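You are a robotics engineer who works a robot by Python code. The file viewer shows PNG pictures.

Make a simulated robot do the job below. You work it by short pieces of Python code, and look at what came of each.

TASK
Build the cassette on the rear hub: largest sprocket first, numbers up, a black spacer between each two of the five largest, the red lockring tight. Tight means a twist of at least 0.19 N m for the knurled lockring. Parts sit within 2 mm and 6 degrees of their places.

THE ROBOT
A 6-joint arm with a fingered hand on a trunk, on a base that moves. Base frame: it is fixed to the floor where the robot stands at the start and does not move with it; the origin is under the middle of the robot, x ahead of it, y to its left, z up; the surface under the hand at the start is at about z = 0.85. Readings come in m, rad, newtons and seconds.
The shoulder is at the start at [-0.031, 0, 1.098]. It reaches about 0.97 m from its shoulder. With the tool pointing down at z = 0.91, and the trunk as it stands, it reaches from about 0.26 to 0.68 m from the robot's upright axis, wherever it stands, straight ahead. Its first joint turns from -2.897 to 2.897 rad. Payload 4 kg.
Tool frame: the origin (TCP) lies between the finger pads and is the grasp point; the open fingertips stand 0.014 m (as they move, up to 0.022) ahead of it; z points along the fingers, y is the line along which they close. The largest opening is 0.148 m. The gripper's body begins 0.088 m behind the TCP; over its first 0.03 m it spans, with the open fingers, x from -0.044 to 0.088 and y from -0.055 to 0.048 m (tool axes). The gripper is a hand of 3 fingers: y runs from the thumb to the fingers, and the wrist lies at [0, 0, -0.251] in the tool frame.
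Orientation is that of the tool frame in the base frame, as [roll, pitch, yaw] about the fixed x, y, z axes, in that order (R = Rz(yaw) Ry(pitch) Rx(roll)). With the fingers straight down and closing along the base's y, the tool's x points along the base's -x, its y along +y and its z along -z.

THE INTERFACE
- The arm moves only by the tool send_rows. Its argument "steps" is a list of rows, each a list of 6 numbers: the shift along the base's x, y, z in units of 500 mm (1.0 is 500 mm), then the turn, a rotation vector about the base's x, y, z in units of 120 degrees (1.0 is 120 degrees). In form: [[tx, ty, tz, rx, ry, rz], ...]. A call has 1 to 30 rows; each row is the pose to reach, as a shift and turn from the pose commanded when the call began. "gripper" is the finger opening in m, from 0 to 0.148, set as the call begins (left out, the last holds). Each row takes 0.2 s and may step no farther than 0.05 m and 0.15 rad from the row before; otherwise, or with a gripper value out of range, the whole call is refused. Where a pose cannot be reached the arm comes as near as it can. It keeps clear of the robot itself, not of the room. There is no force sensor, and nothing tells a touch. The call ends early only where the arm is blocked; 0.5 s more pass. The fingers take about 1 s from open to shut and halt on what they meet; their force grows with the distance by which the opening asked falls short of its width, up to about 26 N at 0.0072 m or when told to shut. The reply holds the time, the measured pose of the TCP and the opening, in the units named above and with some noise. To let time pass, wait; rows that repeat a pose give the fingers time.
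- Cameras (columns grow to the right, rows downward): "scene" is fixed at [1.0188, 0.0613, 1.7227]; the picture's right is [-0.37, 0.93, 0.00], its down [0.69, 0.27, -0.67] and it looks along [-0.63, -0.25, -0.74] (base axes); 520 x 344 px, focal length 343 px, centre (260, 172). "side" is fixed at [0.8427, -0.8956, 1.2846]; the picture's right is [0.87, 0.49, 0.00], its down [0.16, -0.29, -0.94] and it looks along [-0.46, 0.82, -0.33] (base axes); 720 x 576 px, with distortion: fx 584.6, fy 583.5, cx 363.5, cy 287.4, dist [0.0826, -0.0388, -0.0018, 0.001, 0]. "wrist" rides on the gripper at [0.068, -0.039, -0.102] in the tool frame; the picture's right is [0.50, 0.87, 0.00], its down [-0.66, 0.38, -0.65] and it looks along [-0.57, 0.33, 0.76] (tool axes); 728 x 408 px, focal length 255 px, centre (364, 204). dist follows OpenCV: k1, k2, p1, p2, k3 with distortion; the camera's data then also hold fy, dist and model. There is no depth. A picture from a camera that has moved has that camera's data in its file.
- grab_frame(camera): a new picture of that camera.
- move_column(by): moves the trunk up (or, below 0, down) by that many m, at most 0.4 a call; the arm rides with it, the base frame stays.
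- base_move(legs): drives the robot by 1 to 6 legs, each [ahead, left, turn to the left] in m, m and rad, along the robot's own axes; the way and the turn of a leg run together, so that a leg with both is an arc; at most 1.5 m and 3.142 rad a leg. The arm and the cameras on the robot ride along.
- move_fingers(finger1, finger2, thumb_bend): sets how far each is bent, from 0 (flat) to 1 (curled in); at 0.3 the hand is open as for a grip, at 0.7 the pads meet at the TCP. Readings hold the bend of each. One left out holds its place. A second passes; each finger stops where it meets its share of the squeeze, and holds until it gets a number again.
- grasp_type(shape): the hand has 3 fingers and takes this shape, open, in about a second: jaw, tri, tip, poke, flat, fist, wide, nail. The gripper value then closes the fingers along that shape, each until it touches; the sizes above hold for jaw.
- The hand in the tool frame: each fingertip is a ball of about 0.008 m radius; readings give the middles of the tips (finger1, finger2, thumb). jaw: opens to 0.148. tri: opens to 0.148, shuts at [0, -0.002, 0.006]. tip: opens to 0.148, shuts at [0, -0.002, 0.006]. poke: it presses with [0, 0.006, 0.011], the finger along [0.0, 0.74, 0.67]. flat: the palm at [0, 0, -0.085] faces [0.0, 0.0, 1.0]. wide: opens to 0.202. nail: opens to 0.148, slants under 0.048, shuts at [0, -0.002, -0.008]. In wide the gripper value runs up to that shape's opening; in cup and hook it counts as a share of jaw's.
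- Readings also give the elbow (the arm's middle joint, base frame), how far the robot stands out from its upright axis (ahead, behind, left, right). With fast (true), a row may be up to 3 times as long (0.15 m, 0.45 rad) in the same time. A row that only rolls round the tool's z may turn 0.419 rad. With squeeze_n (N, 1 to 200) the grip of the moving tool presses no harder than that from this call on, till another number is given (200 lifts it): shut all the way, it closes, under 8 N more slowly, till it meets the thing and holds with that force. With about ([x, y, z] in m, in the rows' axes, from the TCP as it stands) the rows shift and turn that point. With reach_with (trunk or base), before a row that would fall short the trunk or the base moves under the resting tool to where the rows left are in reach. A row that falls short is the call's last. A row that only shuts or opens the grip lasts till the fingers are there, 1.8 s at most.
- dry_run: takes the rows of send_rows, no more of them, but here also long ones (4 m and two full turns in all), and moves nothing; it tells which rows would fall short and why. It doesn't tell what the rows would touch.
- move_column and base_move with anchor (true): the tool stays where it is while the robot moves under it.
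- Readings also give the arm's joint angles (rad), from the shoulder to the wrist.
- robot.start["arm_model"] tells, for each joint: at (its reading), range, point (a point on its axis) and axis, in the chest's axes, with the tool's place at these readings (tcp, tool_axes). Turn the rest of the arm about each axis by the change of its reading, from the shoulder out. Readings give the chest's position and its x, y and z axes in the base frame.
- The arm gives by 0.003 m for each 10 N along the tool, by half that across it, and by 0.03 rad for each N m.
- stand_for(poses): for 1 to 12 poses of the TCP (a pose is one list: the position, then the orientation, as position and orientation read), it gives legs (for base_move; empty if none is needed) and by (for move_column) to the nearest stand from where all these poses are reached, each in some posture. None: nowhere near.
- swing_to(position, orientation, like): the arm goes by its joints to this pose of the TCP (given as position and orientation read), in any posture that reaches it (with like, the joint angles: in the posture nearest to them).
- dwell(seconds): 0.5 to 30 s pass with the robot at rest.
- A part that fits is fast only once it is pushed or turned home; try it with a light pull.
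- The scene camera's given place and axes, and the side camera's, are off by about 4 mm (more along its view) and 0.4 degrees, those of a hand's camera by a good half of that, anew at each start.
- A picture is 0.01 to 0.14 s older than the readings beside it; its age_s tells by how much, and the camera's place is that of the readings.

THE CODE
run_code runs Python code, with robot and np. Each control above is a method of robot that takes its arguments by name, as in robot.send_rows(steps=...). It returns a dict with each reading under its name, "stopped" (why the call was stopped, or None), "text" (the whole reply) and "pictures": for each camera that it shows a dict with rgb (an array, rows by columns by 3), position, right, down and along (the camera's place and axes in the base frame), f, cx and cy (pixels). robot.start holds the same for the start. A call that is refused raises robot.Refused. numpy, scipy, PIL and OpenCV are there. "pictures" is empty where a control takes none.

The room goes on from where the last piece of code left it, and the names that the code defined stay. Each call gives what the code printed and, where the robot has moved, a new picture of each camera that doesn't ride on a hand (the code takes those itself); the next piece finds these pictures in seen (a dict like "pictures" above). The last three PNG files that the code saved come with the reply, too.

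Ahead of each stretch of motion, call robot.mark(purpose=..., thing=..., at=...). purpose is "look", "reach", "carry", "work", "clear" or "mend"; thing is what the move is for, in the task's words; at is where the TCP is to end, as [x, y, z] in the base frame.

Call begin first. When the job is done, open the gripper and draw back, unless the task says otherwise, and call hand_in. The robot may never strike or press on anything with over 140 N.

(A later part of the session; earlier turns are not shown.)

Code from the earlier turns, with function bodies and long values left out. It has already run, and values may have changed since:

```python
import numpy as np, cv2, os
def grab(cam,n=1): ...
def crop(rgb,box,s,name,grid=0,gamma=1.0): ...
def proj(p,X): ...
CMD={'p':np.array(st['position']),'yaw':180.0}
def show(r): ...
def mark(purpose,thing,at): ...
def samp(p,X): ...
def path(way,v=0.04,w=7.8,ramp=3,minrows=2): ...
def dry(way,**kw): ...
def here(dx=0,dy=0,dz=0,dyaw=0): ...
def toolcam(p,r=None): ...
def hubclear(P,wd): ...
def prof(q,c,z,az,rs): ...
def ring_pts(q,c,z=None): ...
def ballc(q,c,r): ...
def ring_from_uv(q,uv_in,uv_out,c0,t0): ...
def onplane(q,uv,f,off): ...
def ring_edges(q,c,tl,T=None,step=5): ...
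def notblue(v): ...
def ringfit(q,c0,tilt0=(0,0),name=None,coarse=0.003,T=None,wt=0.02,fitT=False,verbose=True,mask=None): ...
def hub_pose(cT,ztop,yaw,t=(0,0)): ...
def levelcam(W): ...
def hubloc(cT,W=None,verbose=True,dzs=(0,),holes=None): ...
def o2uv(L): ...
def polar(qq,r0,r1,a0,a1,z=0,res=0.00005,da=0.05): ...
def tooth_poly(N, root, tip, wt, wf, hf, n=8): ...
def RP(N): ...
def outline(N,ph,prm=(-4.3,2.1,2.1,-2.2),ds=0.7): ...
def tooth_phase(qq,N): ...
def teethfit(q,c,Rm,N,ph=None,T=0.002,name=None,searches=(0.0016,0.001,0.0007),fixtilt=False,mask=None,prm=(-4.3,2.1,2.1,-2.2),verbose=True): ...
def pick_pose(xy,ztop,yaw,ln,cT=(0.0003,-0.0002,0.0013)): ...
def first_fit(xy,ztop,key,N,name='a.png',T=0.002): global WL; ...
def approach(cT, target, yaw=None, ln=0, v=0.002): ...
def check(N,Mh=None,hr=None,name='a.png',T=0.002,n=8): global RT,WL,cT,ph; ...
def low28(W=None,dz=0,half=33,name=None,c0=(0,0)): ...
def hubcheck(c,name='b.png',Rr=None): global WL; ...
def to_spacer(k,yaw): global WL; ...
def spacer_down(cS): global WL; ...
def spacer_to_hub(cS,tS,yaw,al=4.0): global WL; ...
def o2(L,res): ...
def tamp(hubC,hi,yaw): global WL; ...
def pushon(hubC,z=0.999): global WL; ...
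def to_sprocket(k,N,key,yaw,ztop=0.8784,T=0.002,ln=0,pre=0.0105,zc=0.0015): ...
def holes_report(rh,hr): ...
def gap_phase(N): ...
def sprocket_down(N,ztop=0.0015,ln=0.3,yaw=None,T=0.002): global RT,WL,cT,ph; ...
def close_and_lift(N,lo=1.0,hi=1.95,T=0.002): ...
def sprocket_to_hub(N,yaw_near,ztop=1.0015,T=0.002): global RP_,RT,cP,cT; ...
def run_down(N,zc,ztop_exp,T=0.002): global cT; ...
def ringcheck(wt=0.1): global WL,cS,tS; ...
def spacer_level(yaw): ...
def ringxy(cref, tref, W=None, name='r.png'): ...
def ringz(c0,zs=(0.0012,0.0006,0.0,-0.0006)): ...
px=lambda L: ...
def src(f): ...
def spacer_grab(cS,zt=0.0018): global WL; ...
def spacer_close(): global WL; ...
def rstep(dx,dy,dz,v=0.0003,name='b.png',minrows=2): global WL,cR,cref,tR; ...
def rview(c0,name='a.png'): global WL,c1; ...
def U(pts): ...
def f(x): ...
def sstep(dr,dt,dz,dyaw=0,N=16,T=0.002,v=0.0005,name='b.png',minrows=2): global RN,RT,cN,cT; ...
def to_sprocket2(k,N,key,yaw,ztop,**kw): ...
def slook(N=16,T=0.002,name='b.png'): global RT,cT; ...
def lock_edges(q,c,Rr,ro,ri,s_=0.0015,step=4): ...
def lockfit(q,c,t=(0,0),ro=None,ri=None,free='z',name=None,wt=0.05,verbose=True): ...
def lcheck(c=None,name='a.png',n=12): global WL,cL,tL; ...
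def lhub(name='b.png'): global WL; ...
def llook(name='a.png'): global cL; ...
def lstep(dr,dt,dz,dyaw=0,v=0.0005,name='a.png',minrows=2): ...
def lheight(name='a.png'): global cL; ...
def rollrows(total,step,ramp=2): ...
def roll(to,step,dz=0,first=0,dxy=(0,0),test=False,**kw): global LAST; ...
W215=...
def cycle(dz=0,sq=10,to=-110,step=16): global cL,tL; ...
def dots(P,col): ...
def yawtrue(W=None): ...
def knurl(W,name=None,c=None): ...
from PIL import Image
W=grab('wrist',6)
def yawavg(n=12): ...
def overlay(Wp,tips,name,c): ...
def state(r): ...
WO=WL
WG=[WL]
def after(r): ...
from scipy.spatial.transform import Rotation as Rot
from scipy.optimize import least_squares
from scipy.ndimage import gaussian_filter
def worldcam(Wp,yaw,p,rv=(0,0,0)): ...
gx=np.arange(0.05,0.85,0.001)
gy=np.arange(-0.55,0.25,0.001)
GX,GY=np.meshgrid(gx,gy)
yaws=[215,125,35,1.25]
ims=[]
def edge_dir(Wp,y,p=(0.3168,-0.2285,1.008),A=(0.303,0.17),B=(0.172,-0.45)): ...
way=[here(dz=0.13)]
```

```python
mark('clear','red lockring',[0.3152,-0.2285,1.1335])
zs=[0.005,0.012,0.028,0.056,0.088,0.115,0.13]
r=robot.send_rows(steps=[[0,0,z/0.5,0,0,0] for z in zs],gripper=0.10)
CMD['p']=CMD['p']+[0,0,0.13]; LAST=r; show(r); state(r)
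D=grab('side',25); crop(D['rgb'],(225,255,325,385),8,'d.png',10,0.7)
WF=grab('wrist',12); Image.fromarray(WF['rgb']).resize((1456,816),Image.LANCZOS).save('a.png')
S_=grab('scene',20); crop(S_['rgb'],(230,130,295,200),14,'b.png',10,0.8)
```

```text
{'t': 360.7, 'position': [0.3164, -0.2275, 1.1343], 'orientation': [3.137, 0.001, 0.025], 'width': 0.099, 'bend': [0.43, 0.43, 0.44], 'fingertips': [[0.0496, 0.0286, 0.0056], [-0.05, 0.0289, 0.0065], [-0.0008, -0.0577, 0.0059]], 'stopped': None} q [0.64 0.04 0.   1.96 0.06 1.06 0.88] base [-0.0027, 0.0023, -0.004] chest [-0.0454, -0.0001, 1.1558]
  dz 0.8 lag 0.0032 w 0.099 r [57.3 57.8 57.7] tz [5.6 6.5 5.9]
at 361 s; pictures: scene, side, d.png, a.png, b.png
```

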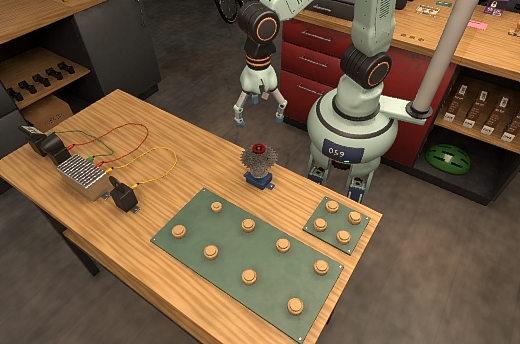

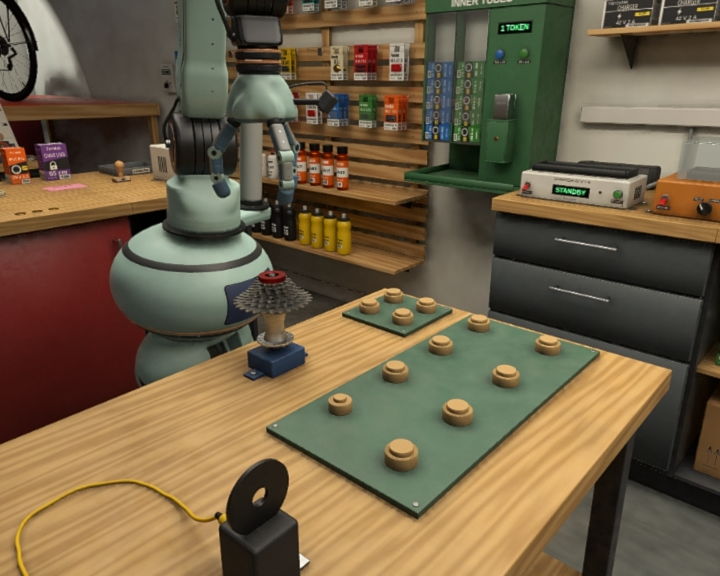

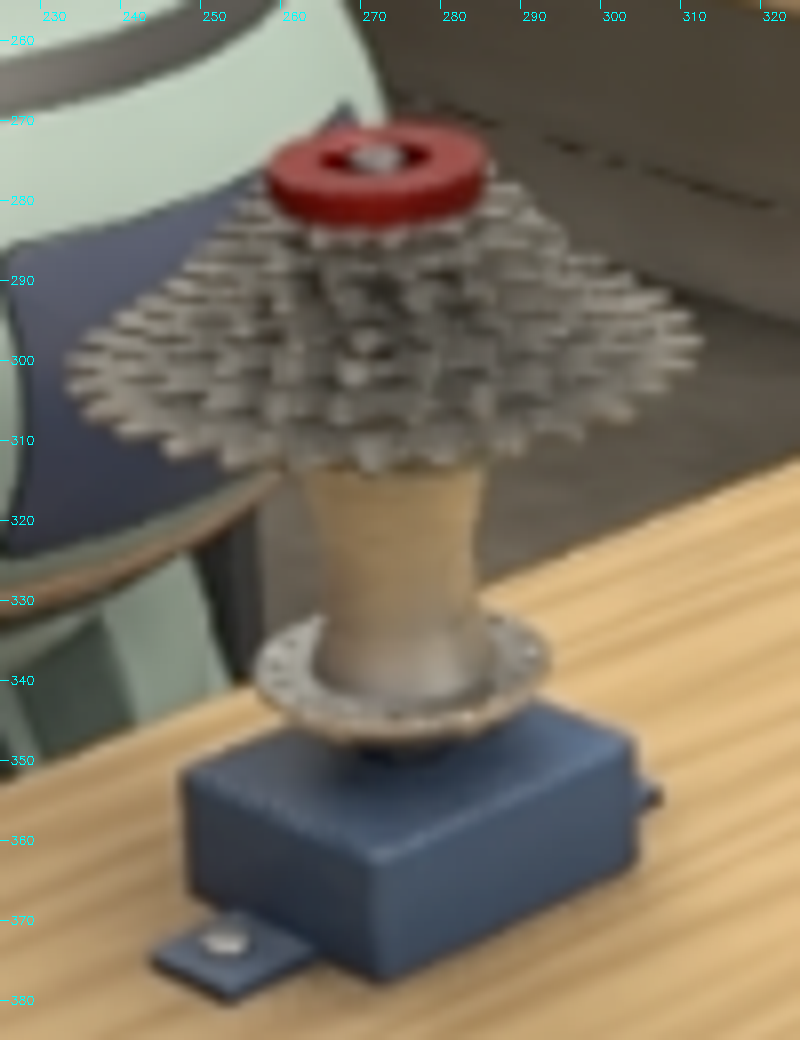

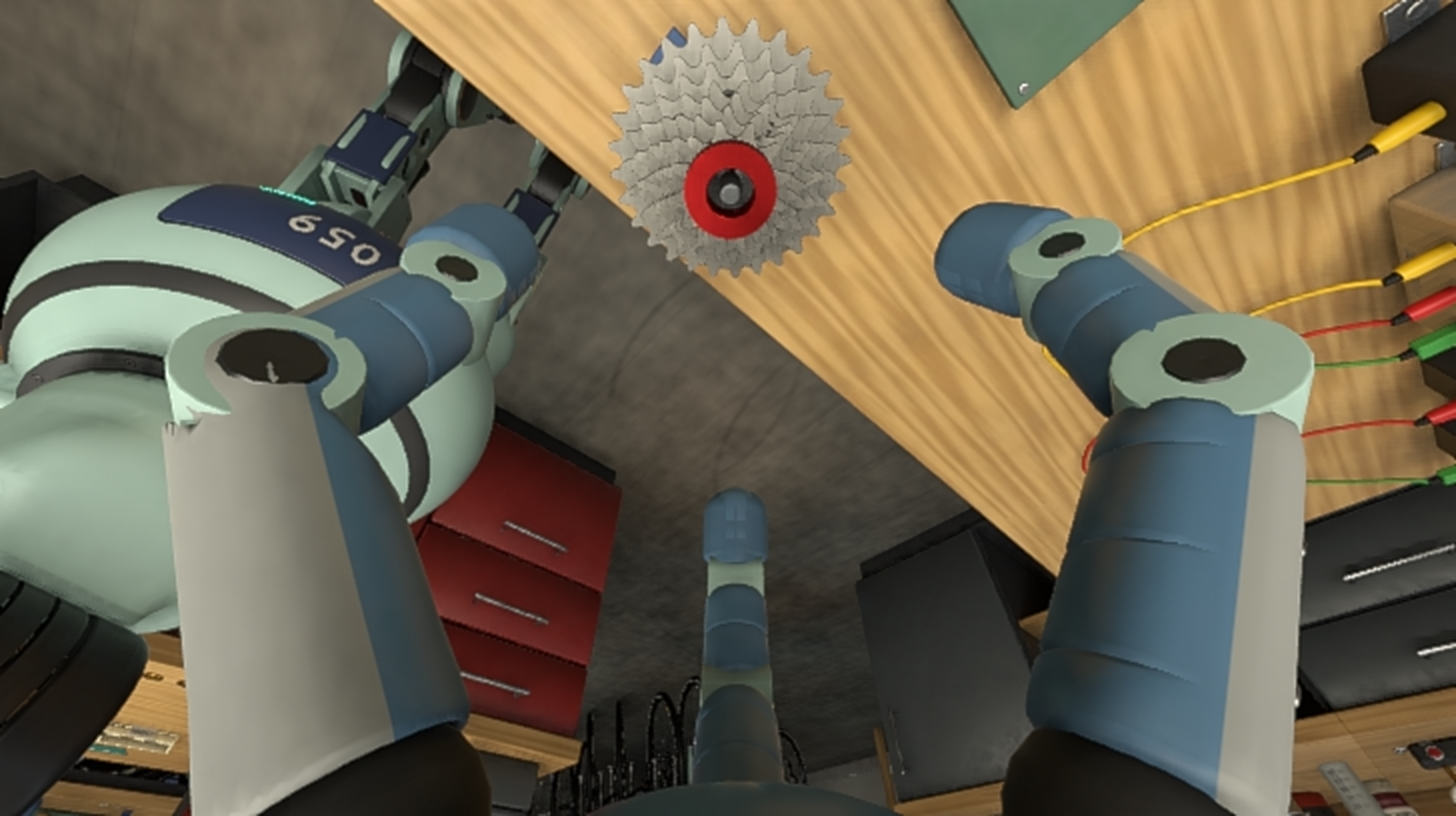

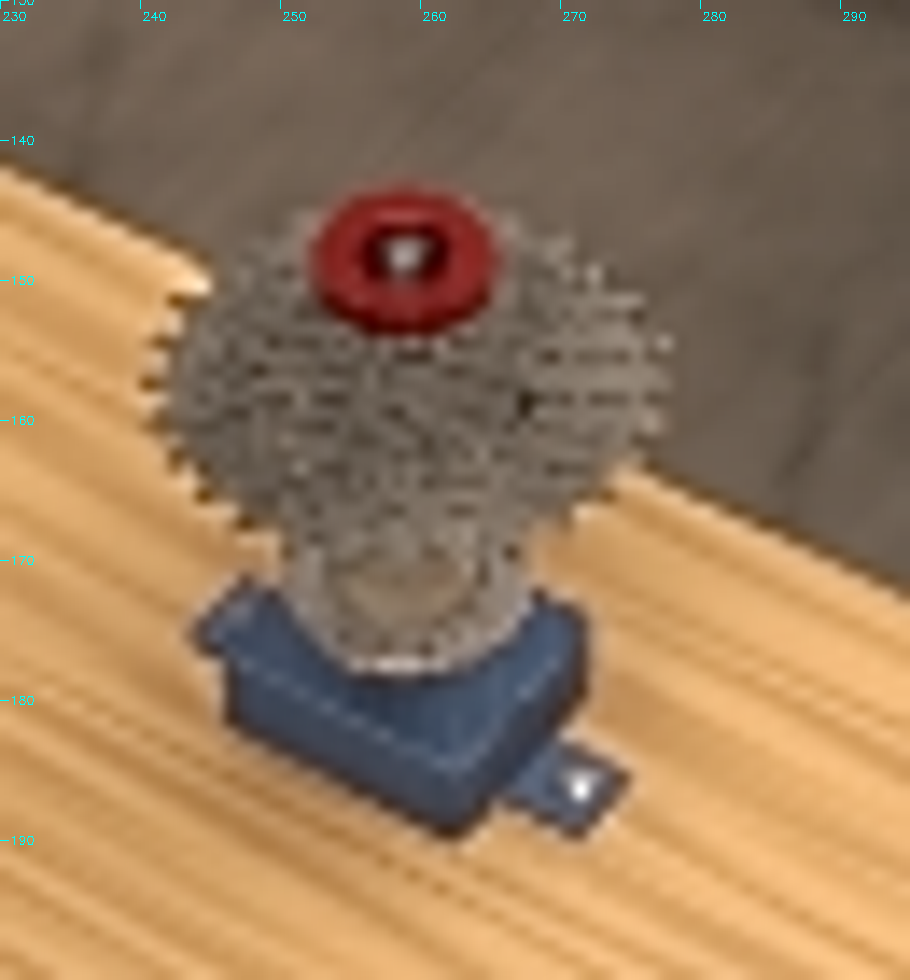

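```python
print('unloaded wind-up',np.round(edge_dir(WF,1.25,p=(0.3168,-0.2285,1.1315)),4))
for cam,now,nm in (('scene',S_,'a.png'),('side',D,'b.png')):
    a=robot.start['pictures'][cam]['rgb'].astype(float); b=now['rgb'].astype(float)
    d=gaussian_filter(np.abs(a*b.mean()/a.mean()-b).mean(2),1)
    im=np.hstack([a,b,np.repeat(np.clip(d*5,0,255)[...,None],3,2)]).astype(np.uint8)
    Image.fromarray(im).save(nm)
```

```text
unloaded wind-up [ -0.0039 204.       0.216    0.748    0.1443]
at 361 s; pictures: a.png
```

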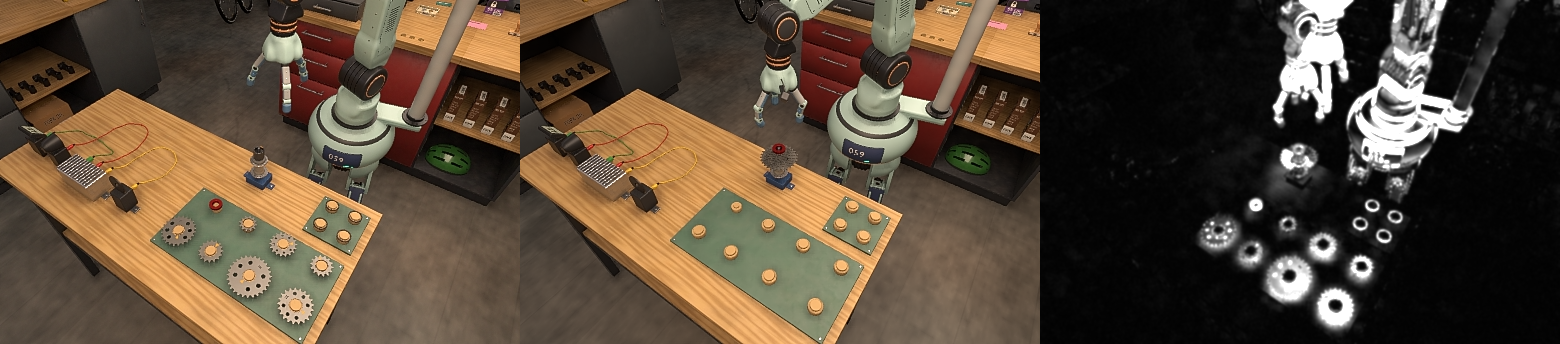

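Request:
hand_in()

```text
Handed in.
```

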